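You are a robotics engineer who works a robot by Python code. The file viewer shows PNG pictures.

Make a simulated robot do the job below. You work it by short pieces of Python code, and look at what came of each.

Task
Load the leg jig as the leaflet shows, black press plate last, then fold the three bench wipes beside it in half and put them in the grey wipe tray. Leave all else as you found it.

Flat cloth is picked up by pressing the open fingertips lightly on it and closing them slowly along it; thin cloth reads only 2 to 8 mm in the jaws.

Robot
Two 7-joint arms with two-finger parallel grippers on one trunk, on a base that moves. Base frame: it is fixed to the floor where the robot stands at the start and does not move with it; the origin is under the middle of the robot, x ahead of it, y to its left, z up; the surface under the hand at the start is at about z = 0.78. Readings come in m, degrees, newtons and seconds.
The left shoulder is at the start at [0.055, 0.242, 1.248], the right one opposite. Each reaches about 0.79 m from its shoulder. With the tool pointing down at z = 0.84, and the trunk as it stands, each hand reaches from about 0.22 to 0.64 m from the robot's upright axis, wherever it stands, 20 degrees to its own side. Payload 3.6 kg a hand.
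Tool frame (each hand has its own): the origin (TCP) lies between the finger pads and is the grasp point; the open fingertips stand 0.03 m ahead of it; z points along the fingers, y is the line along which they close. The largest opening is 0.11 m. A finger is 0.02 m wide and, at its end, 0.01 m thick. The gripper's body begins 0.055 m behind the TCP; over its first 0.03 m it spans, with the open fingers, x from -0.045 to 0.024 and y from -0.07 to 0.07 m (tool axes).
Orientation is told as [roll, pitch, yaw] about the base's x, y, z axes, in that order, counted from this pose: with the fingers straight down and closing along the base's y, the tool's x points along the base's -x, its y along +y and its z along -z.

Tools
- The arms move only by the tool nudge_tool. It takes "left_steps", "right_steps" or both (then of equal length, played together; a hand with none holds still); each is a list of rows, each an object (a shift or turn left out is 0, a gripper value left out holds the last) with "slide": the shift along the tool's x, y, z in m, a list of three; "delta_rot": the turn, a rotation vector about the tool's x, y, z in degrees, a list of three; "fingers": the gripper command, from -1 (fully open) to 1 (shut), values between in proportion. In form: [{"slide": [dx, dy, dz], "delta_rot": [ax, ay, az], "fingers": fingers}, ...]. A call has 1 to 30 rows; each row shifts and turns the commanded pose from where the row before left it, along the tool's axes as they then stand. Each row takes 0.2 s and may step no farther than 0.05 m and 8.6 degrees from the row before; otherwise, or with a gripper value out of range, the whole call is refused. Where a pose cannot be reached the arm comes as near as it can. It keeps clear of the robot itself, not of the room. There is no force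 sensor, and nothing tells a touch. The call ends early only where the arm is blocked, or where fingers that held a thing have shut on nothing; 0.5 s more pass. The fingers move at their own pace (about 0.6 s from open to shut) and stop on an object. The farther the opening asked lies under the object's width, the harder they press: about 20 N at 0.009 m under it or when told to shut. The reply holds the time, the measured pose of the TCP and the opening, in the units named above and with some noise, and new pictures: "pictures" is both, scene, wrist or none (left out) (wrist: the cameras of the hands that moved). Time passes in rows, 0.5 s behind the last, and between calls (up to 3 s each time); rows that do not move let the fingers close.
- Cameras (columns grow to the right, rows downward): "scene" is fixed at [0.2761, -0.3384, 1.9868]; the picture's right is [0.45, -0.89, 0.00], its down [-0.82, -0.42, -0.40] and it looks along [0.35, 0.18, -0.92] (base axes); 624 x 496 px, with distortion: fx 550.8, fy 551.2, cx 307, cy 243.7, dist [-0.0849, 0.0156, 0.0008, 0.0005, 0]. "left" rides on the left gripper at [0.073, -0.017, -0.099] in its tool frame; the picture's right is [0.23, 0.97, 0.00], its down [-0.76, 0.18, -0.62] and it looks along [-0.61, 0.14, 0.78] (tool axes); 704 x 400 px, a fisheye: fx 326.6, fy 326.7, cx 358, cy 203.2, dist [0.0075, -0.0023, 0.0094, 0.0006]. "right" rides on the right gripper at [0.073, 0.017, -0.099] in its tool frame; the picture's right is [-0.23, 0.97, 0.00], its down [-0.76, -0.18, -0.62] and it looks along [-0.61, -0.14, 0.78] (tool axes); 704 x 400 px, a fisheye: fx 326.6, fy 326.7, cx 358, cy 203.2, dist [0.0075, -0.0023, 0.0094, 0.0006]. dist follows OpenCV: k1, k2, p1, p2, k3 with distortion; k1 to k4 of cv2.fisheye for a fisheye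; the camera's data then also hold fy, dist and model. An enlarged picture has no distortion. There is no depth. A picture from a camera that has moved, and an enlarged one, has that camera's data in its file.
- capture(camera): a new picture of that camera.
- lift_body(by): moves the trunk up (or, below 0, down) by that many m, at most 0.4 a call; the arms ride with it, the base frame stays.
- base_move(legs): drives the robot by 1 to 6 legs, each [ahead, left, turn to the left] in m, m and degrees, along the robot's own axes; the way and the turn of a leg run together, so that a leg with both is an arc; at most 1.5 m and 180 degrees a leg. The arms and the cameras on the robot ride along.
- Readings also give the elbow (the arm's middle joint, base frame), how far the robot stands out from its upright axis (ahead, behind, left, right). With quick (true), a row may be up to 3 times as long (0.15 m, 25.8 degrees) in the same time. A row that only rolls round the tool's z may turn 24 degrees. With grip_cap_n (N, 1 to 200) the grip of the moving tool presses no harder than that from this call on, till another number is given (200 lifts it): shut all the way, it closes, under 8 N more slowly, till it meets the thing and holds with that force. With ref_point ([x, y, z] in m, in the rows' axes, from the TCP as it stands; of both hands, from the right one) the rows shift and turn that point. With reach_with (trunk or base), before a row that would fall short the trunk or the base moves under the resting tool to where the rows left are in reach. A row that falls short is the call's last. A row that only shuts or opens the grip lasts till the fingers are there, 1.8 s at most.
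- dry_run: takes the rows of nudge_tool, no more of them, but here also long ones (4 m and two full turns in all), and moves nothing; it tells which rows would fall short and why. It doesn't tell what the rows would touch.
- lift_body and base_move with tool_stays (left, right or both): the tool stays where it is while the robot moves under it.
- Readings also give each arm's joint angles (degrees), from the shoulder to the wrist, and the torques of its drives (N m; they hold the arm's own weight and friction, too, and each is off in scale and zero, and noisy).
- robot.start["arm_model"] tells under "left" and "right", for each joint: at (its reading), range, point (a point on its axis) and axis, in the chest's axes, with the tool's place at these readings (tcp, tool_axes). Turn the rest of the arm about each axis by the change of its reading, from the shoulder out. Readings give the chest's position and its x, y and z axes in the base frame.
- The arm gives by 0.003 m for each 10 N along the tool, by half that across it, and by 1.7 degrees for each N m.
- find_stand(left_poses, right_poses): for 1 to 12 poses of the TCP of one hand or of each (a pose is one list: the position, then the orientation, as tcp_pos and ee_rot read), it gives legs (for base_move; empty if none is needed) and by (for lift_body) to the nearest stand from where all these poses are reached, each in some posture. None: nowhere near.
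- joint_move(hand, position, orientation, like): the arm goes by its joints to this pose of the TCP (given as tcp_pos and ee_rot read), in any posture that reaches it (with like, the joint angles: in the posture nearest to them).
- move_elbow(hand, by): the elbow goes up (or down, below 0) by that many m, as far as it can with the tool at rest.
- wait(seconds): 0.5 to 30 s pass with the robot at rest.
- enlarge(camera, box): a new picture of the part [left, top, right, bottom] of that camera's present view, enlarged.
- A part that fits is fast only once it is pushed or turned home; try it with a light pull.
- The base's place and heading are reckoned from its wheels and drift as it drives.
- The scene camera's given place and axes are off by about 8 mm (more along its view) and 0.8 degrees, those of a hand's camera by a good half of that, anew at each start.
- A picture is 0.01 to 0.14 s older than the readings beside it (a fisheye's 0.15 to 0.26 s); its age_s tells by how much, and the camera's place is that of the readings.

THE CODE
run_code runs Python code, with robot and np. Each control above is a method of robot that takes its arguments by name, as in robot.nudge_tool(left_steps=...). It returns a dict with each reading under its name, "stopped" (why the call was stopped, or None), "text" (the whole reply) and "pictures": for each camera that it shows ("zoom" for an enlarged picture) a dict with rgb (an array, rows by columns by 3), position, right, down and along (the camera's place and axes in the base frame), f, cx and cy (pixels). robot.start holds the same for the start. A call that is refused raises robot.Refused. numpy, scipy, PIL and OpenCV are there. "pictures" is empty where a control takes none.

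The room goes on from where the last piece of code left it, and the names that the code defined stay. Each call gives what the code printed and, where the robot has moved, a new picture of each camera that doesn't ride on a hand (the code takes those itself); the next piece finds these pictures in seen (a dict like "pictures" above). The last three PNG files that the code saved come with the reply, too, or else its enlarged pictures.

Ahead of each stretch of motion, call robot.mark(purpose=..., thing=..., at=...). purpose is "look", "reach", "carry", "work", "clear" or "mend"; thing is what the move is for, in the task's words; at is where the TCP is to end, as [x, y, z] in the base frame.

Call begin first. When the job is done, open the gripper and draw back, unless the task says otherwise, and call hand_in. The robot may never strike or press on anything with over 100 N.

Request:
begin()

```text
The code runs in /workdir/runs/start0.
clock: 0.0
left_tcp_pos: [0.5363, 0.1539, 1.0136]
left_ee_rot: [0.3, 0.3, 0.5]
left_gripper_width: 0.11
left_joint angles: [74.7, 25.6, -65.1, 81.8, 114.5, -128.0, 96.0]
left_joint torques: [16.58, -0.09, 7.86, 1.21, 0.11, 0.15, -0.18]
left_elbow: [0.3329, 0.3529, 1.1549]
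right_tcp_pos: [0.3731, -0.1752, 0.979]
right_ee_rot: [0.1, -0.4, 0.0]
right_gripper_width: 0.11
right_joint angles: [77.6, 46.9, -85.5, 124.2, -140.3, 108.9, -138.1]
right_joint torques: [12.06, 0.55, 6.39, 1.28, -0.02, -0.16, 0.09]
right_elbow: [0.2789, -0.4501, 1.1781]
trunk travel left (down, up): [-0.363, 0.4]
robot x, y, heading: [-0.0001, -0.0005, -0.2]
stands out: [0.59, 0.28, 0.43, 0.51]
chest position: [0.0353, -0.0001, 1.2499]
chest axes: [[0.9953, 0.0, -0.0971], [0.0, 1.0, 0.0], [0.0971, 0.0, 0.9953]]
at 0 s; pictures: scene
```

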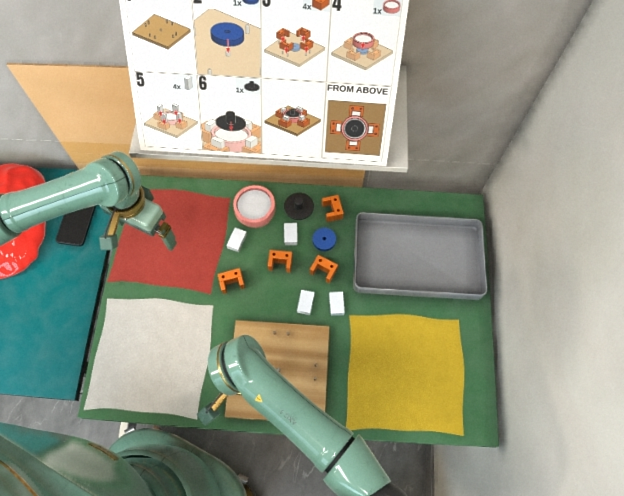

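```python
from PIL import Image
import cv2, json
print(robot.start.keys())
print(robot.start['text'] if 'text' in robot.start else '')
print(robot.start['arm_model'])
def save(p,name):
    Image.fromarray(p['rgb']).save(name)
r=robot.enlarge(camera='scene',box=[115,0,265,90]); save(r['pictures']['zoom'],'a.png'); print(r['text']); print({k:v for k,v in r['pictures']['zoom'].items() if k!='rgb'}, r['pictures']['zoom']['rgb'].shape)
r=robot.enlarge(camera='scene',box=[255,0,415,90]); save(r['pictures']['zoom'],'b.png')
r=robot.enlarge(camera='scene',box=[125,60,265,170]); save(r['pictures']['zoom'],'c.png')
```

```text
dict_keys(['stopped', 'text', 'clock', 'left_tcp_pos', 'left_ee_rot', 'left_gripper_width', 'left_joint angles', 'left_joint torques', 'left_elbow', 'right_tcp_pos', 'right_ee_rot', 'right_gripper_width', 'right_joint angles', 'right_joint torques', 'right_elbow', 'trunk travel left (down, up)', 'robot x, y, heading', 'stands out', 'chest position', 'chest axes', 'pictures', 'arm_model'])
clock: 0.0
left_tcp_pos: [0.5363, 0.1539, 1.0136]
left_ee_rot: [0.3, 0.3, 0.5]
left_gripper_width: 0.11
left_joint angles: [74.7, 25.6, -65.1, 81.8, 114.5, -128.0, 96.0]
left_joint torques: [16.58, -0.09, 7.86, 1.21, 0.11, 0.15, -0.18]
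left_elbow: [0.3329, 0.3529, 1.1549]
right_tcp_pos: [0.3731, -0.1752, 0.979]
right_ee_rot: [0.1, -0.4, 0.0]
right_gripper_width: 0.11
right_joint angles: [77.6, 46.9, -85.5, 124.2, -140.3, 108.9, -138.1]
right_joint torques: [12.06, 0.55, 6.39, 1.28, -0.02, -0.16, 0.09]
right_elbow: [0.2789, -0.4501, 1.1781]
trunk travel left (down, up): [-0.363, 0.4]
robot x, y, heading: [-0.0001, -0.0005, -0.2]
stands out: [0.59, 0.28, 0.43, 0.51]
chest position: [0.0353, -0.0001, 1.2499]
chest axes: [[0.9953, 0.0, -0.0971], [0.0, 1.0, 0.0], [0.0971, 0.0, 0.9953]]
{'left': {'at': [74.68, 25.58, -65.13, 81.77, 114.51, -127.96, 96.01], 'range': [[-66.0, 170.0], [-23.0, 147.0], [-147.0, 147.0], [2.0, 144.0], [-164.0, 164.0], [-164.0, 164.0], [-172.0, 172.0]], 'point': [[0.0193, 0.1737, 0.0002], [0.0193, 0.2418, 0.0002], [0.1008, 0.2822, -0.0221], [0.305, 0.3526, -0.0652], [0.3842, 0.2995, -0.0489], [0.5033, 0.153, 0.0031], [0.5084, 0.1532, -0.0517]], 'axis': [[0.0, -1.0, 0.0], [0.2637, 0.0, 0.9646], [-0.8701, -0.4317, 0.2379], [-0.0641, -0.3794, -0.923], [-0.6082, 0.7482, -0.2653], [-0.9045, 0.0816, 0.4186], [-0.0926, -0.0044, 0.9957]], 'slides': [False, False, False, False, False, False, False], 'tcp': [0.5209, 0.1538, -0.1861], 'tool_axes': [[-0.9957, -0.008, -0.0927], [-0.0084, 1.0, 0.0036], [0.0926, 0.0044, -0.9957]]}, 'right': {'at': [77.63, 46.86, -85.46, 124.2, -140.31, 108.92, -138.15], 'range': [[-66.0, 170.0], [-23.0, 147.0], [-147.0, 147.0], [2.0, 144.0], [-164.0, 164.0], [-164.0, 164.0], [-172.0, 172.0]], 'point': [[0.0193, -0.1736, 0.0002], [0.0193, -0.2417, 0.0002], [0.0818, -0.31, -0.0135], [0.2489, -0.4495, -0.0476], [0.2978, -0.3661, -0.0508], [0.3422, -0.1754, -0.0474], [0.3479, -0.1754, -0.1021]], 'axis': [[0.0, -1.0, 0.0], [-0.2137, 0.0, -0.9769], [0.6679, -0.7297, -0.1461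], [0.1566, -0.0541, 0.9862], [0.2264, 0.9739, 0.0175], [-0.5227, 0.6451, -0.5573], [0.1044, 0.0008, -0.9945]], 'slides': [False, False, False, False, False, False, False], 'tcp': [0.362, -0.1753, -0.2364], 'tool_axes': [[-0.9945, -0.0005, -0.1044], [-0.0006, 1.0, 0.0007], [0.1044, 0.0008, -0.9945]]}}
4.02 times; it has an f, cx and cy of its own
{'position': array([ 0.2761, -0.3384,  1.9868]), 'right': array([ 0.4541, -0.8909,  0.    ]), 'down': array([-0.818 , -0.417 , -0.3962]), 'along': array([ 0.353 ,  0.1799, -0.9182]), 'f': 2213.2, 'cx': 793.9, 'cy': 1062.8, 'age_s': 0.031} (497, 624, 3)
at 0 s; pictures: a.png, b.png, c.png
```

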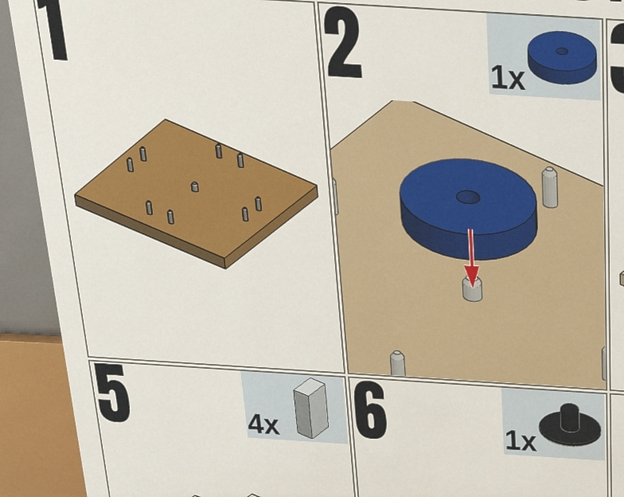

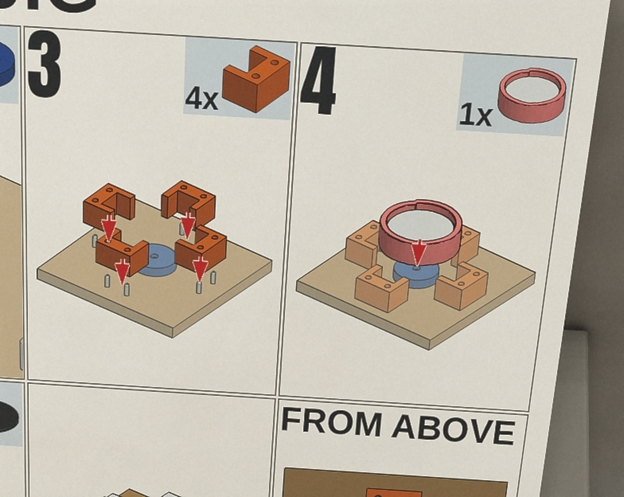

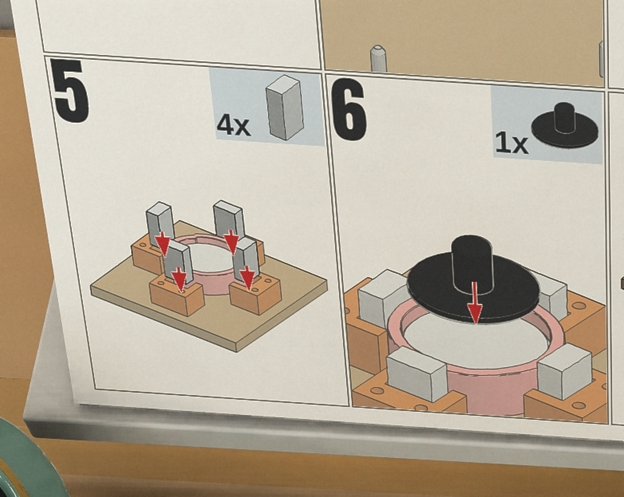

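```python
def zoom(box,name,cam='scene'):
    r=robot.enlarge(camera=cam,box=box); p=r['pictures']['zoom']; save(p,name); return p
z1=zoom([255,80,400,175],'a.png')
z2=zoom([205,175,360,325],'b.png')
z3=zoom([205,300,350,430],'c.png')
```

```text
at 0 s; pictures: a.png, b.png, c.png
```

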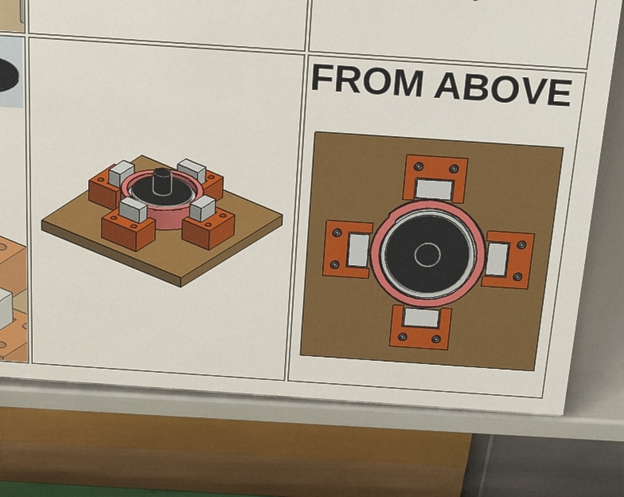

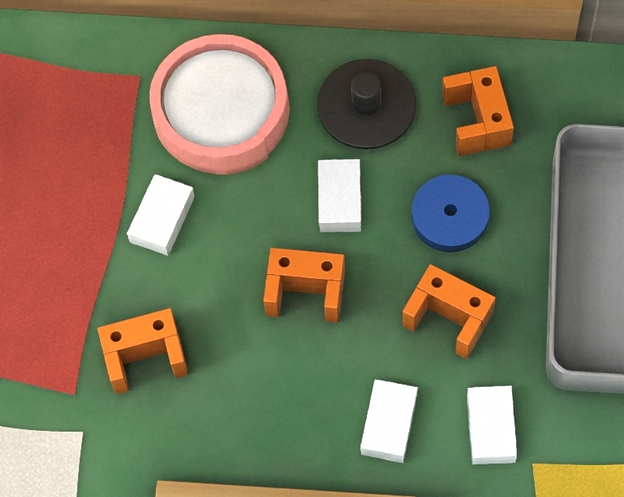

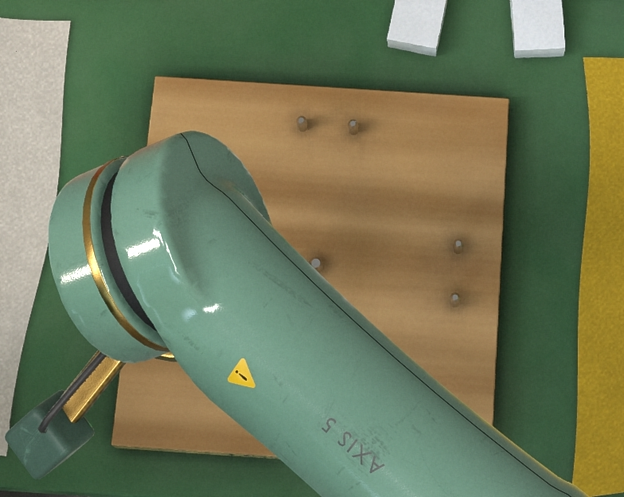

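```python
zoom([335,-30,415,30],'a.png') if False else None
za=zoom([325,0,415,70],'a.png')
zb=zoom([320,90,395,160],'b.png')
zc=zoom([255,0,335,70],'c.png')
```

```text
at 0 s; pictures: a.png, b.png, c.png
```

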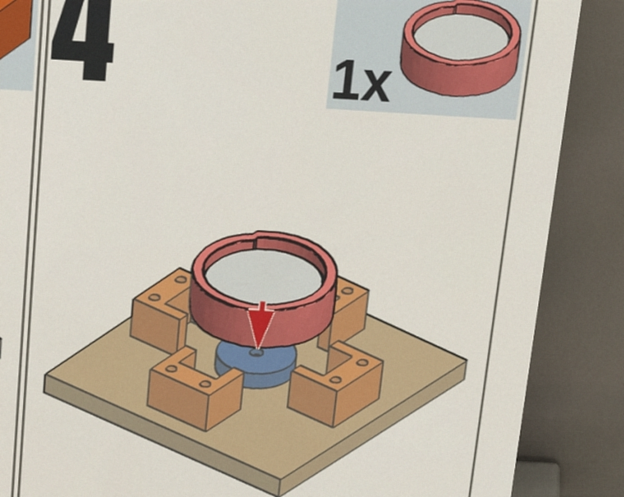

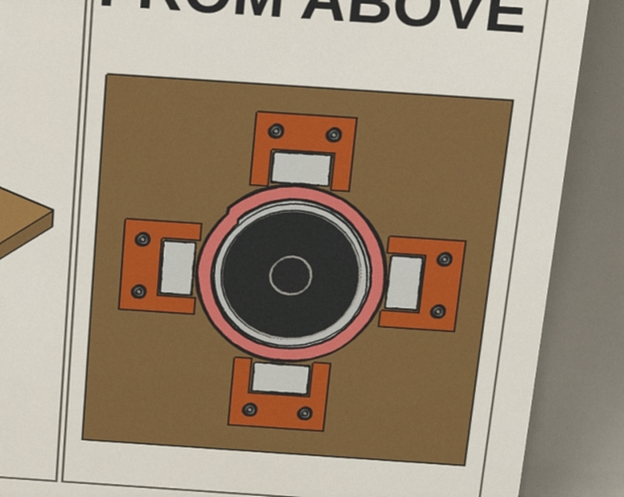

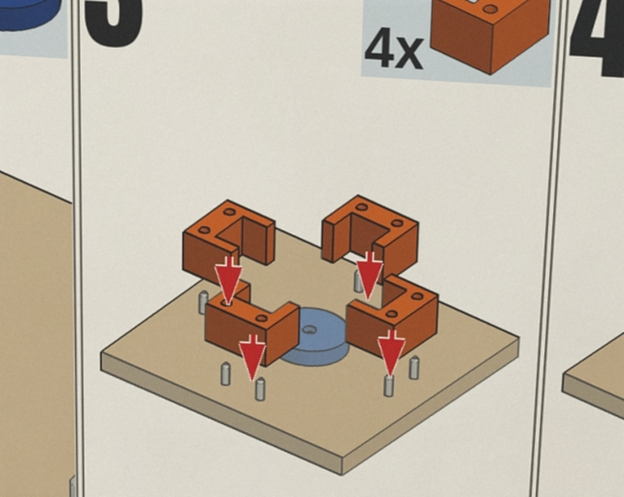

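```python
za=zoom([228,178,322,252],'a.png')
pl=robot.capture(camera='left')['pictures']['left']; save(pl,'b.png')
pr=robot.capture(camera='right')['pictures']['right']; save(pr,'c.png')
print({k:v for k,v in pr.items() if k!='rgb'})
```

```text
{'position': array([ 0.2995, -0.1592,  1.0772]), 'right': array([0.228 , 0.9737, 0.0024]), 'down': array([ 0.7567, -0.1788,  0.6288]), 'along': array([ 0.6127, -0.1415, -0.7775]), 'f': 326.6, 'cx': 358.0, 'cy': 203.2, 'fy': 326.7, 'dist': array([ 0.0075, -0.0023,  0.0094,  0.0006]), 'model': 'fisheye', 'age_s': 0.249}
at 0 s; pictures: a.png, b.png, c.png
```

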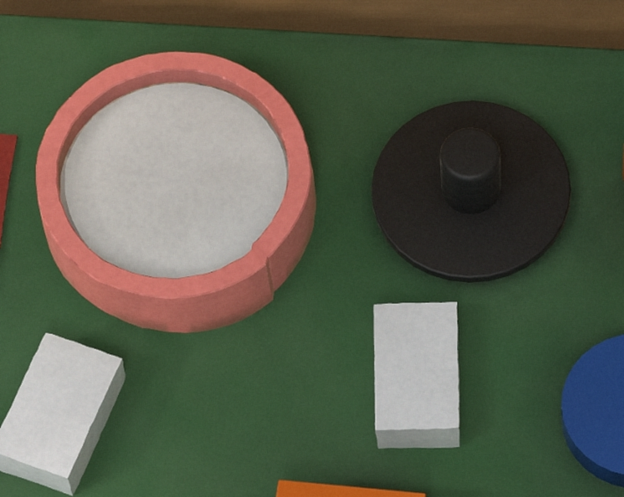

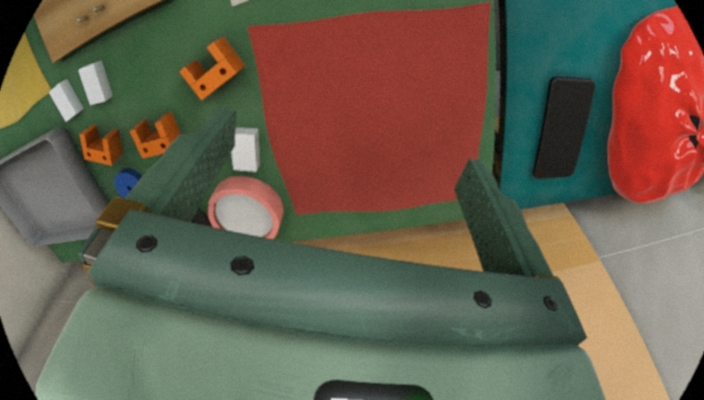

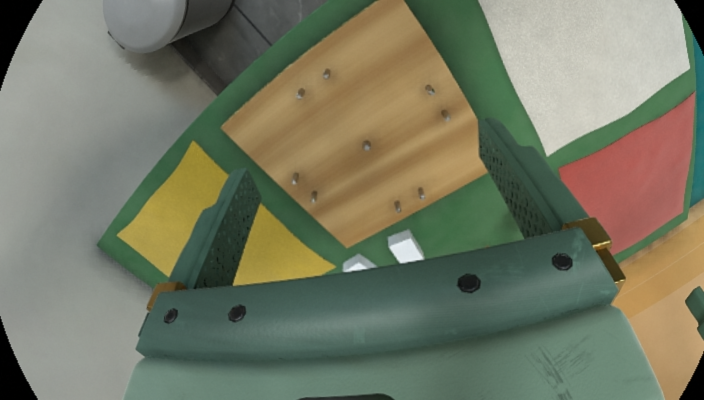

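```python
from scipy.spatial.transform import Rotation as Rot
from scipy.optimize import least_squares
np.set_printoptions(precision=4,suppress=True,linewidth=160)
def camR(p): 
    M=np.array([p['right'],p['down'],p['along']]).T
    U,S,Vt=np.linalg.svd(M); return U@Vt
def ray_c(p,uv):
    uv=np.array(uv,float).reshape(-1,1,2)
    K=np.array([[p['f'],0,p['cx']],[0,p.get('fy',p['f']),p['cy']],[0,0,1]])
    if p.get('model')=='fisheye':
        x=(uv[:,0,0]-p['cx'])/p['f']; y=(uv[:,0,1]-p['cy'])/p['fy']
        td=np.hypot(x,y); t=td.copy(); k=p['dist']
        for _ in range(20): t=td/(1+k[0]*t**2+k[1]*t**4+k[2]*t**6+k[3]*t**8)
        s=np.sin(t)/np.maximum(td,1e-9)
        return np.c_[x*s,y*s,np.cos(t)]
    if 'dist' in p and p['dist'] is not None:
        n=cv2.undistortPoints(uv,K,np.array(p['dist'],float))[:,0]
    else:
        n=np.c_[(uv[:,0,0]-p['cx'])/p['f'],(uv[:,0,1]-p['cy'])/p['f']]
    d=np.c_[n,np.ones(len(n))]; return d/np.linalg.norm(d,axis=1,keepdims=True)
def rays(p,uv): return ray_c(p,uv)@camR(p).T
def onz(p,uv,z):
    d=rays(p,uv); o=np.array(p['position']); t=(z-o[2])/d[:,2]
    P=o+d*t[:,None]; return P[0] if np.ndim(uv)==1 else P
def proj_c(p,c):
    c=np.atleast_2d(c)
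    if p.get('model')=='fisheye':
        r=np.hypot(c[:,0],c[:,1]); t=np.arctan2(r,c[:,2]); k=p['dist']
        td=t*(1+k[0]*t**2+k[1]*t**4+k[2]*t**6+k[3]*t**8); s=td/np.maximum(r,1e-12)
        return np.c_[p['f']*c[:,0]*s+p['cx'],p['fy']*c[:,1]*s+p['cy']]
    x=c[:,0]/c[:,2]; y=c[:,1]/c[:,2]
    if 'dist' in p and p['dist'] is not None:
        k1,k2,p1,p2,k3=p['dist']; r2=x*x+y*y; g=1+k1*r2+k2*r2**2+k3*r2**3
        x,y=x*g+2*p1*x*y+p2*(r2+2*x*x), y*g+p1*(r2+2*y*y)+2*p2*x*y
    return np.c_[p['f']*x+p['cx'],p.get('fy',p['f'])*y+p['cy']]
def proj(p,P):
    c=(np.atleast_2d(P)-np.array(p['position']))@camR(p); return proj_c(p,c)
def tri(*obs):
    A=np.zeros((3,3)); b=np.zeros(3)
    for p,uv in obs:
        d=rays(p,uv)[0]; M=np.eye(3)-np.outer(d,d); A+=M; b+=M@np.array(p['position'])
    X=np.linalg.solve(A,b)
    res=[np.linalg.norm(np.cross(rays(p,uv)[0],X-np.array(p['position']))) for p,uv in obs]
    return X,np.array(res)
ps=robot.capture(camera='scene')['pictures']['scene']
print({k:v for k,v in ps.items() if k!='rgb'})
for n,uv in dict(table_nl=(79,416),table_nr=(499,446),table_fr=(484,194),table_fl=(130,175),
   red=[(137,188),(230,198),(212,293),(109,280)],white=[(107,298),(214,305),(198,418),(84,410)],yellow=[(350,315),(460,320),(464,435),(346,427)],
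   board=[(235,320),(330,326),(325,425),(224,417)],tray=[(356,213),(483,219),(487,298),(354,292)]).items():
    print(n,onz(ps,uv,0.78))
print('pins tri')
print(tri((z3,(302,121)),(pr,(421,195))))
print(tri((z3,(353,125)),(pr,(398,209))))
print(tri((z3,(459,244)),(pr,(314,199))))
print(tri((z3,(456,297)),(pr,(295,181))))
print(tri((z3,(155,77)),(pr,(495,170))))
print(tri((z3,(509,98)),(pr,(347,246))))
zr1=zoom([200,0,520,270],'a.png','right')
zl1=zoom([30,20,300,250],'b.png','left')
zt=zoom([340,195,500,315],'c.png')
```

```text
{'position': array([ 0.2761, -0.3384,  1.9868]), 'right': array([ 0.4541, -0.8909,  0.    ]), 'down': array([-0.818 , -0.417 , -0.3962]), 'along': array([ 0.353 ,  0.1799, -0.9182]), 'f': 550.8, 'cx': 307.0, 'cy': 243.7, 'fy': 551.2, 'dist': array([-0.0849,  0.0156,  0.0008,  0.0005,  0.    ]), 'model': 'radial', 'age_s': 0.031}
table_nl [0.1596 0.1515 0.78  ]
table_nr [ 0.5117 -0.6702  0.78  ]
table_fr [ 1.0625 -0.4356  0.78  ]
table_fl [0.705 0.387 0.78 ]
red [[0.6817 0.3492 0.78  ]
 [0.7633 0.1244 0.78  ]
 [0.5305 0.037  0.78  ]
 [0.4465 0.2701 0.78  ]]
white [[ 0.4078  0.2488  0.78  ]
 [ 0.5078  0.0182  0.78  ]
 [ 0.2766 -0.0785  0.78  ]
 [ 0.1752  0.149   0.78  ]]
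yellow [[ 0.6278 -0.2684  0.78  ]
 [ 0.7299 -0.4966  0.78  ]
 [ 0.4998 -0.5952  0.78  ]
 [ 0.4035 -0.3655  0.78  ]]
board [[ 0.4992 -0.0422  0.78  ]
 [ 0.5843 -0.2393  0.78  ]
 [ 0.3872 -0.3243  0.78  ]
 [ 0.304  -0.1266  0.78  ]]
tray [[ 0.8674 -0.1716  0.78  ]
 [ 0.9951 -0.4568  0.78  ]
 [ 0.8073 -0.5342  0.78  ]
 [ 0.6814 -0.2532  0.78  ]]
pins tri
(array([ 0.5076, -0.1416,  0.8186]), array([0.0002, 0.0002]))
(array([ 0.5188, -0.1681,  0.8202]), array([0.0006, 0.0006]))
(array([ 0.4878, -0.2511,  0.8161]), array([0.0024, 0.0024]))
(array([ 0.4613, -0.2626,  0.8162]), array([0.0028, 0.0028]))
(array([ 0.4927, -0.0583,  0.8189]), array([0.005, 0.005]))
(array([ 0.5788, -0.2389,  0.8012]), array([0.0012, 0.0012]))
at 0 s; pictures: a.png, b.png, c.png
```

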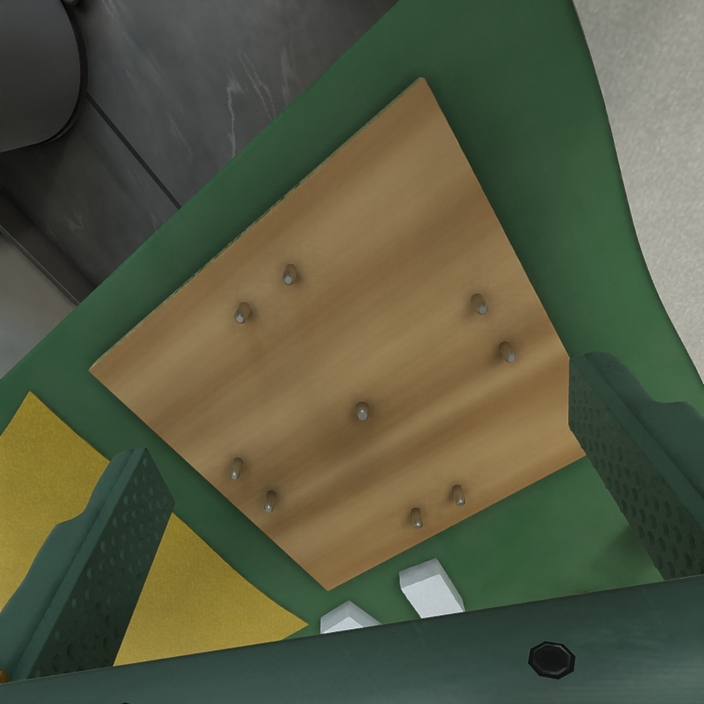

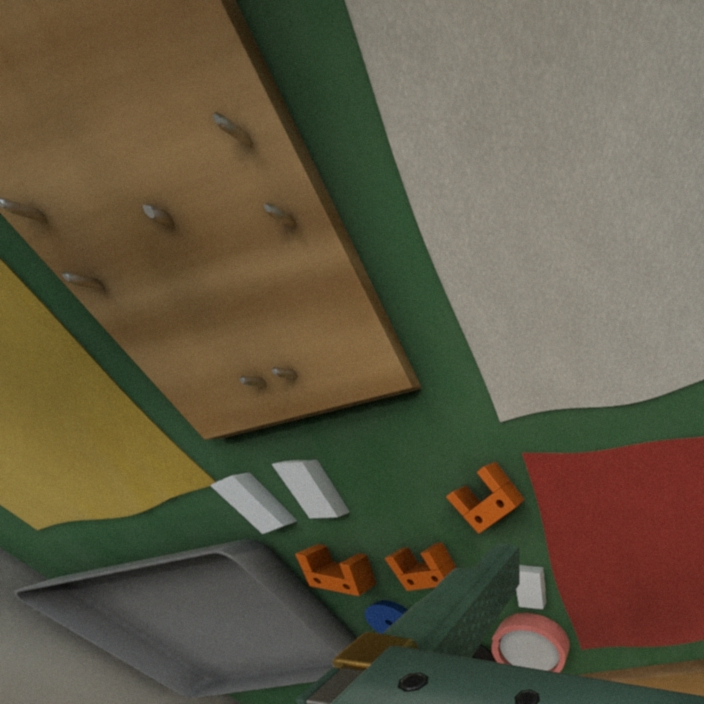

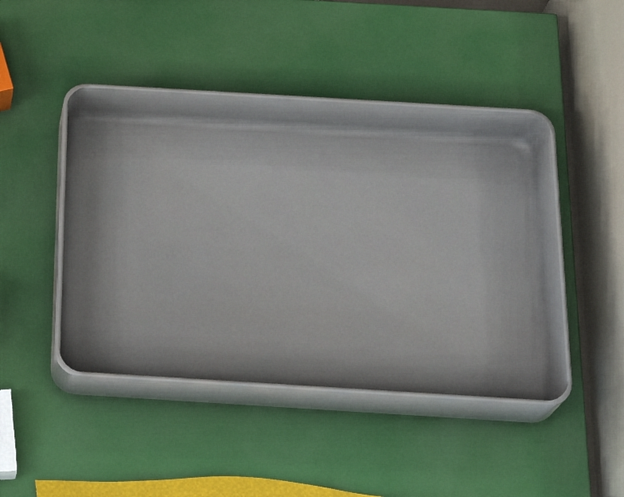

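```python
z=zoom([0,300,330,496],'a.png')
z=zoom([330,300,624,496],'b.png')
z=zoom([0,0,420,230],'c.png','right')
for n,uv in dict(ring=(219,103),plate=(367,102),blk4=(490,100),disc=(450,209),leg1=(162,208),leg2=(339,190),blk2=(305,264),blk3=(456,292),blk1=(137,331),leg3=(390,415),leg4=(491,418)).items():
    P=onz(z2,uv,0.805); a=np.radians(23.2); print(n,P,'uv',P[0]*np.cos(a)+P[1]*np.sin(a),-P[0]*np.sin(a)+P[1]*np.cos(a))
```

```text
ring [0.7608 0.0515 0.805 ] uv 0.7195427150691857 -0.2523908730243162
plate [ 0.8106 -0.0444  0.805 ] uv 0.7275409094970329 -0.36015533465407806
blk4 [ 0.8529 -0.1237  0.805 ] uv 0.7351492871653732 -0.4497132889139003
disc [ 0.7615 -0.1363  0.805 ] uv 0.6462034105545517 -0.4252635634624855
leg1 [0.6691 0.0467 0.805 ] uv 0.6333582824055898 -0.22066005903991287
leg2 [ 0.7388 -0.059   0.805 ] uv 0.6557689354937746 -0.345278014267674
blk2 [ 0.6773 -0.0643  0.805 ] uv 0.597229838187471 -0.32591708286560445
blk3 [ 0.7066 -0.1681  0.805 ] uv 0.583207065002001 -0.43286936107490126
blk1 [0.5804 0.0156 0.805 ] uv 0.5396556380450709 -0.2142778656853934
leg3 [ 0.6059 -0.1678  0.805 ] uv 0.4908489114937119 -0.3929223318697032
leg4 [ 0.6352 -0.2297  0.805 ] uv 0.49328253365328023 -0.4613798489873304
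at 0 s; pictures: a.png, b.png, c.png
```

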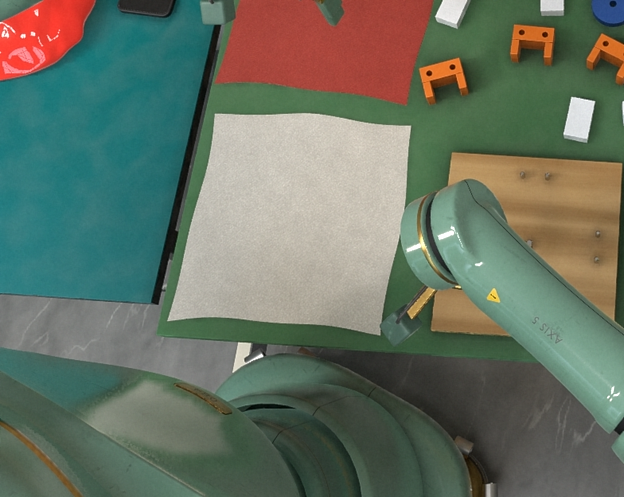

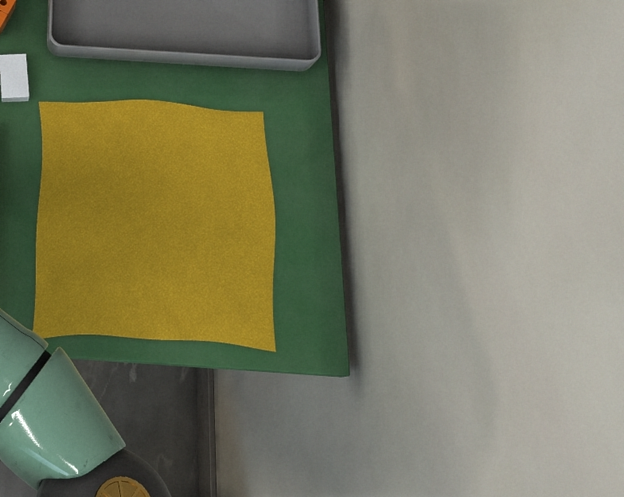

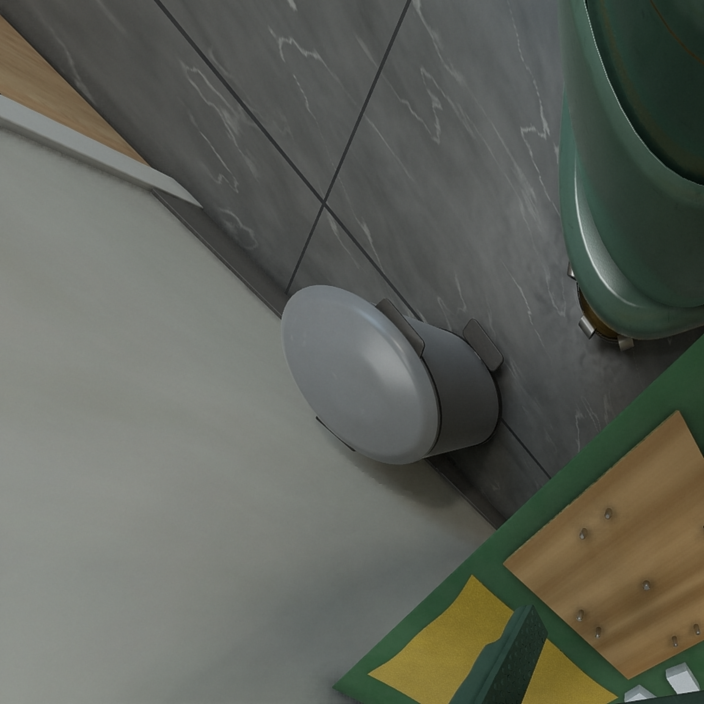

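```python
TH=np.radians(23.2); Ru=np.array([[np.cos(TH),np.sin(TH),0],[-np.sin(TH),np.cos(TH),0],[0,0,1]])
def UV(P): return np.array(P)@Ru.T
def XY(U): return np.array(U)@Ru
for n,uv,zz in [('pedal',(483,345),0.03),('binbase',(498,405),0),('binbase2',(470,448),0),('wallfoot',(498,530),0),('wallfoot2',(160,192),0),('wheel',(600,335),0.03),('basefront',(660,338),0.1),('baseside',(562,200),0.1)]:
    P=onz(z,uv,zz); print(n,P,UV(P))
for zz in (0.3,0.4,0.5):
    print(zz,UV(onz(z,[(325,286),(400,463),(440,400),(283,340)],zz)))
print('wallfoot scene',UV(onz(ps,(433,470),0)))
print('foot',UV(onz(ps,(125,430),0.03)))
zf=zoom([90,390,190,470],'a.png')
zl2=zoom([200,0,704,200],'b.png','left')
def pose(u,v,z,yaw): 
    return list(XY([u,v,z]))+[0,0,yaw+23.2]
print(robot.find_stand(right_poses=[pose(.735,-.45,.81,0),pose(.72,-.25,.81,0),pose(.336,-.343,.82,0),pose(.26,-.343,.82,0)])['text'])
print(robot.find_stand(left_poses=[pose(.735,-.45,.81,0),pose(.72,-.25,.81,0),pose(.336,-.343,.82,0),pose(.26,-.343,.82,0)])['text'])
print(robot.find_stand(right_poses=[pose(.735,-.45,.81,0),pose(.72,-.25,.81,0),pose(.336,-.343,.82,0),pose(.26,-.343,.82,0),pose(.63,-.75,.86,0),pose(.24,-.75,.8,0)])['text'])
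```

```text
pedal [ 0.1112 -0.5134  0.03  ] [-0.1    -0.5157  0.03  ]
binbase [ 0.2255 -0.5489  0.    ] [-0.009  -0.5933  0.    ]
binbase2 [ 0.3    -0.6859  0.    ] [ 0.0055 -0.7487  0.    ]
wallfoot [ 0.546  -0.7314  0.    ] [ 0.2138 -0.8874  0.    ]
wallfoot2 [-0.2553 -1.0575  0.    ] [-0.6512 -0.8714  0.    ]
wheel [ 0.1613 -0.2213  0.03  ] [ 0.0611 -0.2669  0.03  ]
basefront [ 0.207  -0.0828  0.1   ] [ 0.1577 -0.1576  0.1   ]
baseside [-0.0214 -0.2322  0.1   ] [-0.1112 -0.205   0.1   ]
0.3 [[-0.224  -0.6067  0.3   ]
 [-0.0139 -0.767   0.3   ]
 [-0.0223 -0.59    0.3   ]
 [-0.2429 -0.7432  0.3   ]]
0.4 [[-0.1679 -0.5626  0.4   ]
 [ 0.0152 -0.7023  0.4   ]
 [ 0.0079 -0.5481  0.4   ]
 [-0.1843 -0.6815  0.4   ]]
0.5 [[-0.1117 -0.5186  0.5   ]
 [ 0.0444 -0.6377  0.5   ]
 [ 0.0381 -0.5062  0.5   ]
 [-0.1257 -0.6199  0.5   ]]
wallfoot scene [ 0.1719 -0.8441  0.    ]
foot [0.2273 0.2137 0.03  ]
legs: [[0.15, -0.15, 0.0], [0.0, 0.0, 90.0]]
by: 0.0
legs: [[0.15, -0.15, 0.0], [0.0, 0.0, -60.0]]
by: 0.0
legs: [[0.15, -0.225, 0.0], [0.0, 0.0, 60.0]]
by: 0.0
at 0 s; pictures: scene, a.png, b.png
```

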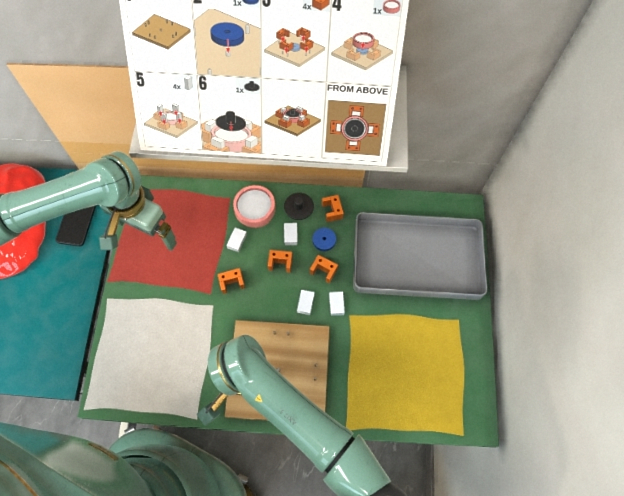

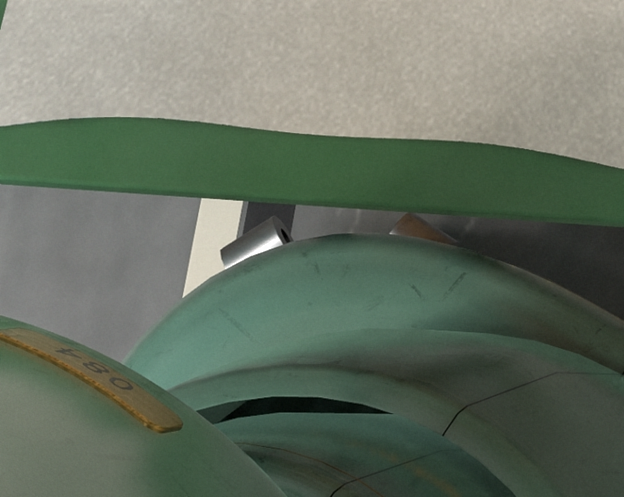

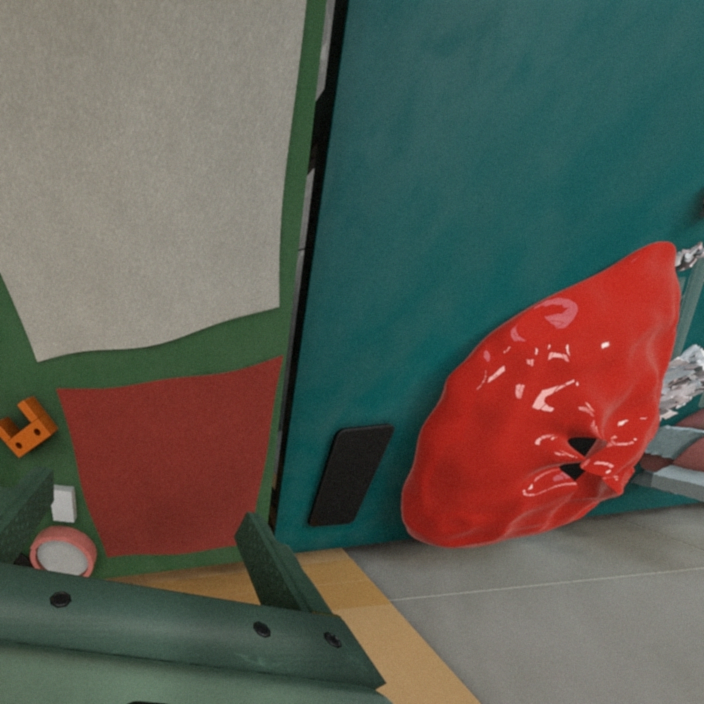

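```python
zf=zoom([0,380,300,496],'a.png')
zr2=zoom([250,0,520,80],'b.png','right')
def Rtool(rpy):
    R0=np.diag([-1,1,-1.]); return Rot.from_euler('xyz',rpy,degrees=True).as_matrix()@R0
def rpy_of(R): return Rot.from_matrix(R@np.diag([-1,1,-1.])).as_euler('xyz',degrees=True)
st=robot.start
R=Rtool(st['right_ee_rot']); p=np.array(st['right_tcp_pos'])
for tgt in [XY([.735,-.45,.81])-XY([0.03,-0.17,0]),XY([.65,-.425,.81])-XY([0.03,-0.17,0]),[0.7,-0.24,0.81],[0.75,-0.24,0.81],[0.8,-0.24,0.81]]:
    r=robot.dry_run(right_steps=[{'slide':list(R.T@(np.array(tgt)-p))}]); print(tgt,r['text'])
print(r.keys())
```

```text
[0.7583 0.0204 0.81  ] right hand would fall short: row 1 (row 1: joint 7 at its end (1 is at the shoulder); short by 0.193 m and 0.0 degrees; no clear posture reaches the last pose from here; it does with the base 0.1 m ahead and 0.0 to the left and the trunk moved by -0.3; with reach_with the robot looks for a place from which the rows are in reach)
[0.6703 0.0099 0.81  ] right hand would fall short: row 1 (row 1: joint 7 at its end (1 is at the shoulder); short by 0.109 m and 0.0 degrees; the last pose is in reach with the trunk moved by -0.3 m; with reach_with the robot looks for a place from which the rows are in reach)
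[0.7, -0.24, 0.81] right hand would fall short: row 1 (row 1: joint 7 at its end (1 is at the shoulder); short by 0.117 m and 1.0 degrees; the last pose is in reach with the trunk moved by -0.25 m; with reach_with the robot looks for a place from which the rows are in reach)
[0.75, -0.24, 0.81] right hand would fall short: row 1 (row 1: joint 7 at its end (1 is at the shoulder); short by 0.168 m and 0.0 degrees; the last pose is in reach with the trunk moved by -0.25 m; with reach_with the robot looks for a place from which the rows are in reach)
[0.8, -0.24, 0.81] right hand would fall short: row 1 (row 1: joint 7 at its end (1 is at the shoulder); short by 0.216 m and 0.0 degrees; no clear posture reaches the last pose from here; it does with the base 0.1 m ahead and 0.0 to the left and the trunk moved by -0.3; with reach_with the robot looks for a place from which the rows are in reach)
dict_keys(['stopped', 'text', 'right hand would fall short', 'pictures'])
at 0 s; pictures: scene, a.png, b.png
```

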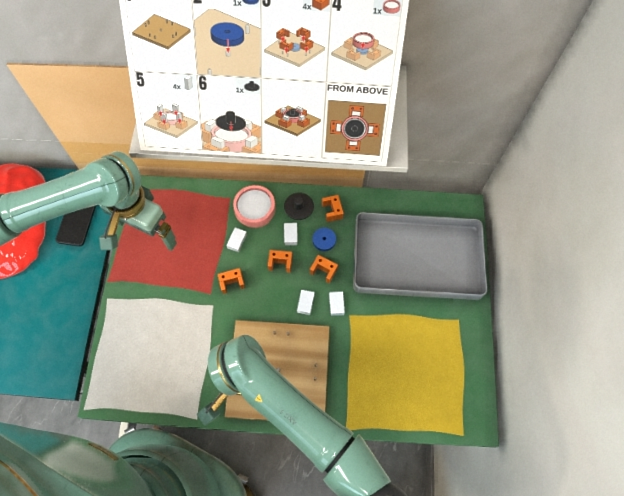

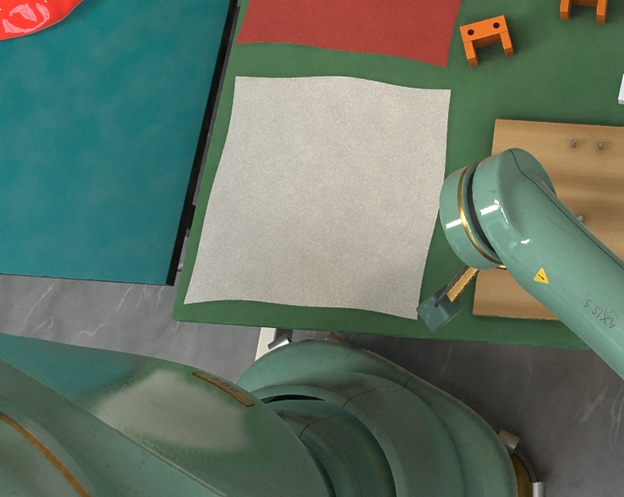

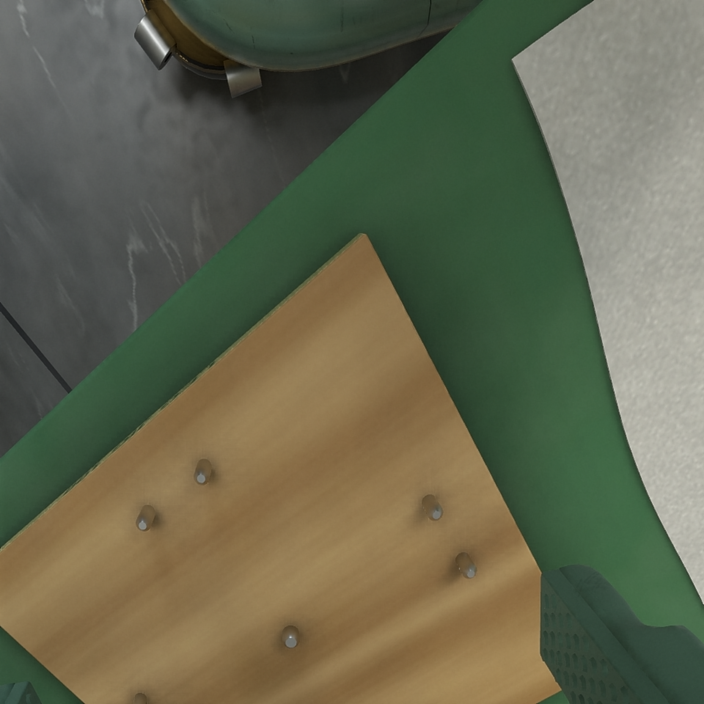

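```python
AM=robot.start['arm_model']
def skew(a): return np.array([[0,-a[2],a[1]],[a[2],0,-a[0]],[-a[1],a[0],0]])
def rod(a,t):
    K=skew(a); return np.eye(3)+np.sin(t)*K+(1-np.cos(t))*K@K
class Arm:
    def __init__(s,m):
        s.q0=np.radians(m['at']); s.P=np.array(m['point']); s.A=np.array(m['axis']); s.A/=np.linalg.norm(s.A,axis=1,keepdims=True)
        s.rng=np.array(m['range']); s.tcp=np.array(m['tcp']); U,S,Vt=np.linalg.svd(np.array(m['tool_axes']).T); s.R0=U@Vt
        s.S=s.P[1]; s.W=s.P[5]; s.wt=s.R0.T@(s.W-s.tcp)
    def fk(s,q,full=False):
        d=np.radians(q)-s.q0; R=np.eye(3); t=np.zeros(3); pts=[];ax=[]
        for i in range(7):
            pts.append(R@s.P[i]+t); ax.append(R@s.A[i])
            Ri=rod(s.A[i],d[i]); t=t+R@(s.P[i]-Ri@s.P[i]); R=R@Ri
        if full: return R@s.tcp+t,R@s.R0,np.array(pts),np.array(ax)
        return R@s.tcp+t,R@s.R0
ARM={h:Arm(AM[h]) for h in ('left','right')}
for h in ARM: print(h,ARM[h].wt, np.cross(ARM[h].W-ARM[h].P[4],ARM[h].A[4]),np.cross(ARM[h].W-ARM[h].P[6],ARM[h].A[6]),np.cross(ARM[h].S-ARM[h].P[2],ARM[h].A[2]))
import re
for zz in (0.81,):
  for x in np.arange(0.58,0.84,0.01):
    Rt=Rtool([0,0,60])
    r=robot.dry_run(right_steps=[{'slide':list(R.T@(np.array([x,-0.242,zz])-p)),'delta_rot':list(Rot.from_matrix(R.T@Rt).as_rotvec(degrees=True))}]); print(round(x,2),r['text'][:230])
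```

```text
left [-0.    0.   -0.19] [-0. -0.  0.] [0. 0. 0.] [ 0. -0.  0.]
right [-0.    0.   -0.19] [ 0.     -0.      0.0001] [-0.  0. -0.] [ 0.  0. -0.]
0.58 right hand would fall short: row 1 (row 1: joint 7 at its end (1 is at the shoulder); short by 0.123 m and 27.0 degrees; another posture of the arm reaches the last pose; with reach_with the robot looks for a place from which the 
0.59 right hand would fall short: row 1 (row 1: joint 7 at its end (1 is at the shoulder); short by 0.128 m and 27.0 degrees; another posture of the arm reaches the last pose; with reach_with the robot looks for a place from which the 
0.6 right hand would fall short: row 1 (row 1: joint 7 at its end (1 is at the shoulder); short by 0.138 m and 29.0 degrees; another posture of the arm reaches the last pose; with reach_with the robot looks for a place from which the 
0.61 right hand would fall short: row 1 (row 1: joint 7 at its end (1 is at the shoulder); short by 0.14 m and 29.0 degrees; the last pose is in reach with the trunk moved by -0.1 m; with reach_with the robot looks for a place from whi
0.62 right hand would fall short: row 1 (row 1: joint 7 at its end (1 is at the shoulder); short by 0.152 m and 30.0 degrees; the last pose is in reach with the trunk moved by -0.1 m; with reach_with the robot looks for a place from wh
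0.63 right hand would fall short: row 1 (row 1: joint 7 at its end (1 is at the shoulder); short by 0.16 m and 31.0 degrees; the last pose is in reach with the trunk moved by -0.15 m; with reach_with the robot looks for a place from wh
0.64 right hand would fall short: row 1 (row 1: joint 7 at its end (1 is at the shoulder); short by 0.167 m and 31.0 degrees; the last pose is in reach with the trunk moved by -0.15 m; with reach_with the robot looks for a place from w
0.65 right hand would fall short: row 1 (row 1: joint 7 at its end (1 is at the shoulder); short by 0.173 m and 32.0 degrees; the last pose is in reach with the trunk moved by -0.15 m; with reach_with the robot looks for a place from w
0.66 right hand would fall short: row 1 (row 1: joint 7 at its end (1 is at the shoulder); short by 0.181 m and 32.0 degrees; the last pose is in reach with the trunk moved by -0.2 m; with reach_with the robot looks for a place from wh
0.67 right hand would fall short: row 1 (row 1: joint 7 at its end (1 is at the shoulder); short by 0.19 m and 33.0 degrees; the last pose is in reach with the trunk moved by -0.2 m; with reach_with the robot looks for a place from whi
0.68 right hand would fall short: row 1 (row 1: joint 7 at its end (1 is at the shoulder); short by 0.195 m and 33.0 degrees; the last pose is in reach with the trunk moved by -0.2 m; with reach_with the robot looks for a place from wh
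0.69 right hand would fall short: row 1 (row 1: joint 7 at its end (1 is at the shoulder); short by 0.204 m and 34.0 degrees; the last pose is in reach with the trunk moved by -0.25 m; with reach_with the robot looks for a place from w
0.7 right hand would fall short: row 1 (row 1: joint 7 at its end (1 is at the shoulder); short by 0.21 m and 34.0 degrees; the last pose is in reach with the trunk moved by -0.25 m; with reach_with the robot looks for a place from wh
0.71 right hand would fall short: row 1 (row 1: joint 7 at its end (1 is at the shoulder); short by 0.22 m and 34.0 degrees; the last pose is in reach with the trunk moved by -0.3 m; with reach_with the robot looks for a place from whi
0.72 right hand would fall short: row 1 (row 1: joint 7 at its end (1 is at the shoulder); short by 0.228 m and 35.0 degrees; the last pose is in reach with the trunk moved by -0.3 m; with reach_with the robot looks for a place from wh
0.73 right hand would fall short: row 1 (row 1: joint 7 at its end (1 is at the shoulder); short by 0.236 m and 35.0 degrees; the last pose is in reach with the trunk moved by -0.35 m; with reach_with the robot looks for a place from w
0.74 right hand would fall short: row 1 (row 1: joint 7 at its end (1 is at the shoulder); short by 0.243 m and 35.0 degrees; the last pose is in reach with the trunk moved by -0.35 m; with reach_with the robot looks for a place from w
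0.75 right hand would fall short: row 1 (row 1: joint 7 at its end (1 is at the shoulder); short by 0.251 m and 36.0 degrees; the last pose is in reach with the trunk moved by -0.25 m; with reach_with the robot looks for a place from w
0.76 right hand would fall short: row 1 (row 1: joint 7 at its end (1 is at the shoulder); short by 0.258 m and 36.0 degrees; the last pose is in reach with the trunk moved by -0.3 m; with reach_with the robot looks for a place from wh
0.77 right hand would fall short: row 1 (row 1: joint 7 at its end (1 is at the shoulder); short by 0.267 m and 36.0 degrees; the last pose is in reach with the trunk moved by -0.3 m; with reach_with the robot looks for a place from wh
0.78 right hand would fall short: row 1 (row 1: joint 7 at its end (1 is at the shoulder); short by 0.277 m and 37.0 degrees; the last pose is in reach with the trunk moved by -0.35 m; with reach_with the robot looks for a place from w
0.79 right hand would fall short: row 1 (row 1: joint 7 at its end (1 is at the shoulder); short by 0.284 m and 38.0 degrees; the last pose is in reach with the trunk moved by -0.35 m; with reach_with the robot looks for a place from w
0.8 right hand would fall short: row 1 (row 1: joint 7 at its end (1 is at the shoulder); short by 0.293 m and 38.0 degrees; no clear posture reaches the last pose from here; it does with the base 0.1 m ahead and 0.0 to the left and t
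0.81 right hand would fall short: row 1 (row 1: joint 7 at its end (1 is at the shoulder); short by 0.302 m and 38.0 degrees; no clear posture reaches the last pose from here; it does with the base 0.1 m ahead and 0.0 to the left and t
0.82 right hand would fall short: row 1 (row 1: joint 7 at its end (1 is at the shoulder); short by 0.309 m and 38.0 degrees; no clear posture reaches the last pose from here; it does with the base 0.1 m ahead and 0.0 to the left and t
0.83 right hand would fall short: row 1 (row 1: joint 7 at its end (1 is at the shoulder); short by 0.317 m and 39.0 degrees; no clear posture reaches the last pose from here; it does with the base 0.1 m ahead and 0.0 to the left and t
at 0 s; pictures: scene
```

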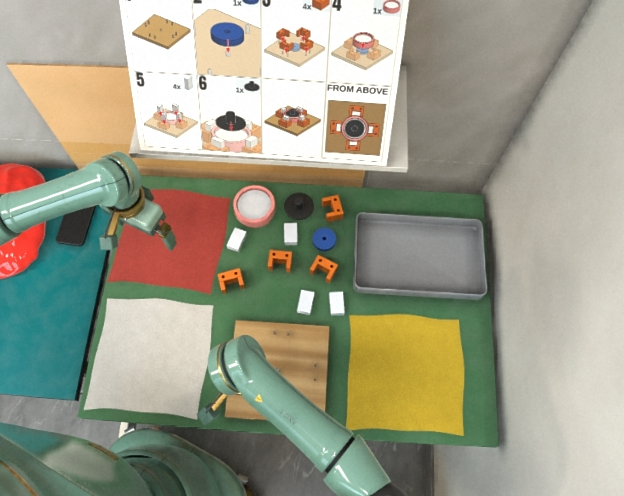

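```python
def pk1(a,u,v):
    u=u-a*(u@a)[...,None] if u.ndim>1 else u-a*(u@a); v=v-a*(v@a)[...,None] if v.ndim>1 else v-a*(v@a)
    return np.arctan2(np.cross(u,v)@a,(u*v).sum(-1))
def rodv(a,t):
    K=skew(a); return np.eye(3)+np.sin(t)[:,None,None]*K+(1-np.cos(t))[:,None,None]*(K@K)
def decomp3(a1,a2,a3,Rm):
    # Rm (N,3,3) = R(a1,t1)R(a2,t2)R(a3,t3); returns two branches
    v=Rm@a3; c=a1@a2; al=(c*(a2@a3)-v@a1)/(c*c-1); be=(c*(v@a1)-a2@a3)/(c*c-1)
    n=np.cross(a1,a2); g2=(1-al**2-be**2-2*al*be*c)/(n@n); ok=g2>=0; out=[]
    for sg in (1,-1):
        zc=al[:,None]*a1+be[:,None]*a2+sg*np.sqrt(np.maximum(g2,0))[:,None]*n
        t2=pk1(a2,np.tile(a3,(len(v),1)),zc); t1=pk1(a1,zc,v)
        R3=np.swapaxes(rodv(a1,t1)@rodv(a2,t2),1,2)@Rm
        e=np.cross(a3,a2); t3=pk1(a3,np.tile(e,(len(v),1)),R3@e)
        out.append(np.c_[t1,t2,t3])
    return out,ok
def wrap(x): return (x+180)%360-180
for h,a in ARM.items():
    a.q4=np.arange(2,144.01,0.25); Rs=rodv(a.A[3],np.radians(a.q4)-a.q0[3]); a.W4=Rs@(a.W-a.P[3])+a.P[3]; a.d4=np.linalg.norm(a.W4-a.S,axis=1)
    i=a.d4.argmax(); a.q4=a.q4[i:]; a.d4=a.d4[i:]; print(h,a.q4[0],a.d4[0],a.d4[-1])
def ik_all(h,pc,Rc,nsw=72):
    a=ARM[h]; W=pc+Rc@a.wt; d=np.linalg.norm(W-a.S)
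    if d>a.d4[0] or d<a.d4[-1]: return None
    q4=np.interp(-d,-a.d4,a.q4); R4=rod(a.A[3],np.radians(q4)-a.q0[3]); w0=R4@(a.W-a.P[3])+a.P[3]-a.S; w0/=np.linalg.norm(w0); w=(W-a.S)/d
    ax=np.cross(w0,w); Rb=rod(ax/max(np.linalg.norm(ax),1e-9),np.arctan2(np.linalg.norm(ax),w0@w))
    Rs=rodv(w,np.arange(nsw)*2*np.pi/nsw)@Rb
    sh,ok1=decomp3(a.A[0],a.A[1],a.A[2],Rs)
    wr,ok2=decomp3(a.A[4],a.A[5],a.A[6],np.swapaxes(Rs@R4,1,2)@(Rc@a.R0.T))
    E=Rs@(a.P[3]-a.S)+a.S; Q=[];EE=[]
    for s_ in sh:
        for w_ in wr:
            q=np.degrees(np.c_[s_,np.full(nsw,np.radians(q4)-a.q0[3]),w_]+a.q0); q=wrap(q); k=ok1&ok2
            Q.append(q[k]);EE.append(E[k])
    Q=np.vstack(Q);EE=np.vstack(EE); M=np.minimum(Q-a.rng[:,0],a.rng[:,1]-Q)
    k=M.min(1)>0
    if not k.any(): return None
    return Q[k],EE[k],M[k]
def Rz(d): return Rot.from_euler('z',d,degrees=True).as_matrix()
def chest_model(u,v,hd,d):  # table frame
    pit=np.radians(5.57+67*d); Rc=Rz(hd)@rod(np.array([0,1.,0]),pit)
    return np.array([u,v,1.25-d])+Rz(hd)@np.array([0.36*np.sin(pit),0,0]),Rc
pc,Rc=ARM['right'].fk(AM['right']['at']); s=ik_all('right',pc,Rc); print(s[0][np.abs(s[0]-AM['right']['at']).sum(1).argmin()])
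R0=np.diag([-1,1,-1.])
def feas(h,stand,P,Rt,br=None):
    c,Rc=chest_model(*stand); s=ik_all(h,Rc.T@(np.array(P)-c),Rc.T@Rt,36)
    if s is None: return -1
    Q,E,M=s; Ew=E@Rc.T+c; sg=1 if h=='left' else -1
    k=(Ew[:,2]>0.93)&(Ew[:,1]>-0.74)&((E[:,1]*sg>0.2)|(E[:,0]>0.22))
    if br is not None: k&=np.sign(Q[:,5])==br
    if not k.any(): return -1
    return M[k].min(1).max()
pts=dict(blk4=(.735,-.45,.815),ring=(.72,-.252,.82),plate=(.727,-.36,.82),near=(.26,-.343,.84),right=(.336,-.42,.84),left=(.336,-.265,.84),far=(.415,-.343,.84))
res=[]
import time; t0=time.time()
for h in ('left','right'):
  for hd in range(-90,91,15):
    for d in (0,0.1,0.2,0.3):
      for u in (0,0.04,0.07):
        for v in (-0.2,-0.1,0,0.1):
            sc=[]
            for n,P in pts.items():
                sc.append(max(feas(h,(u,v,hd,d),P,Rz(y)@R0) for y in (0,180)))
                if sc[-1]<0: break
            if min(sc)>0: res.append((round(min(sc)),h,u,v,hd,d,np.round(sc).tolist()))
res.sort(reverse=True); print(time.time()-t0,len(res))
for r_ in res[:60]: print(r_)
```

```text
left 11.25 0.6028643630199849 0.24199780544223723
right 11.25 0.602883521872818 0.24202938761451043
[  77.63   46.86  -85.46  124.2  -140.31  108.92 -138.15]
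5.851452112197876 18
(9, 'right', 0.07, -0.1, 75, 0.3, [20.0, 41.0, 36.0, 22.0, 27.0, 9.0, 27.0])
(8, 'left', 0.07, -0.1, -75, 0, [12.0, 63.0, 60.0, 21.0, 35.0, 8.0, 23.0])
(7, 'left', 0.07, 0.1, -75, 0.3, [30.0, 45.0, 37.0, 26.0, 42.0, 7.0, 25.0])
(6, 'right', 0.07, -0.1, 75, 0, [32.0, 47.0, 46.0, 18.0, 31.0, 6.0, 20.0])
(6, 'left', 0.07, 0, -60, 0.2, [23.0, 45.0, 47.0, 26.0, 40.0, 6.0, 25.0])
(4, 'right', 0.07, 0, 60, 0.2, [30.0, 49.0, 51.0, 24.0, 40.0, 4.0, 23.0])
(4, 'left', 0.07, 0, -75, 0.1, [16.0, 55.0, 61.0, 22.0, 38.0, 4.0, 23.0])
(4, 'left', 0.07, -0.2, -60, 0, [33.0, 63.0, 63.0, 15.0, 28.0, 4.0, 18.0])
(3, 'right', 0.07, 0.1, 30, 0.3, [37.0, 39.0, 45.0, 22.0, 34.0, 3.0, 22.0])
(3, 'right', 0.07, 0, 60, 0.1, [26.0, 40.0, 42.0, 20.0, 33.0, 3.0, 21.0])
(3, 'right', 0.07, -0.2, 90, 0.3, [15.0, 33.0, 40.0, 17.0, 21.0, 3.0, 22.0])
(3, 'right', 0.04, -0.2, 90, 0, [24.0, 45.0, 42.0, 11.0, 25.0, 3.0, 18.0])
(2, 'right', 0.07, -0.2, 90, 0, [36.0, 48.0, 41.0, 12.0, 24.0, 2.0, 15.0])
(2, 'left', 0.07, 0, -60, 0.3, [41.0, 37.0, 36.0, 22.0, 36.0, 2.0, 19.0])
(2, 'left', 0.04, 0, -60, 0.3, [39.0, 38.0, 38.0, 20.0, 36.0, 2.0, 20.0])
(2, 'left', 0.04, -0.1, -90, 0, [30.0, 51.0, 60.0, 10.0, 23.0, 2.0, 16.0])
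(1, 'left', 0.07, -0.1, -90, 0, [47.0, 48.0, 60.0, 11.0, 23.0, 1.0, 14.0])
(0, 'right', 0.04, -0.1, 60, 0, [35.0, 55.0, 54.0, 7.0, 11.0, 0.0, 14.0])
at 0 s; pictures: none, as the robot has not moved
```

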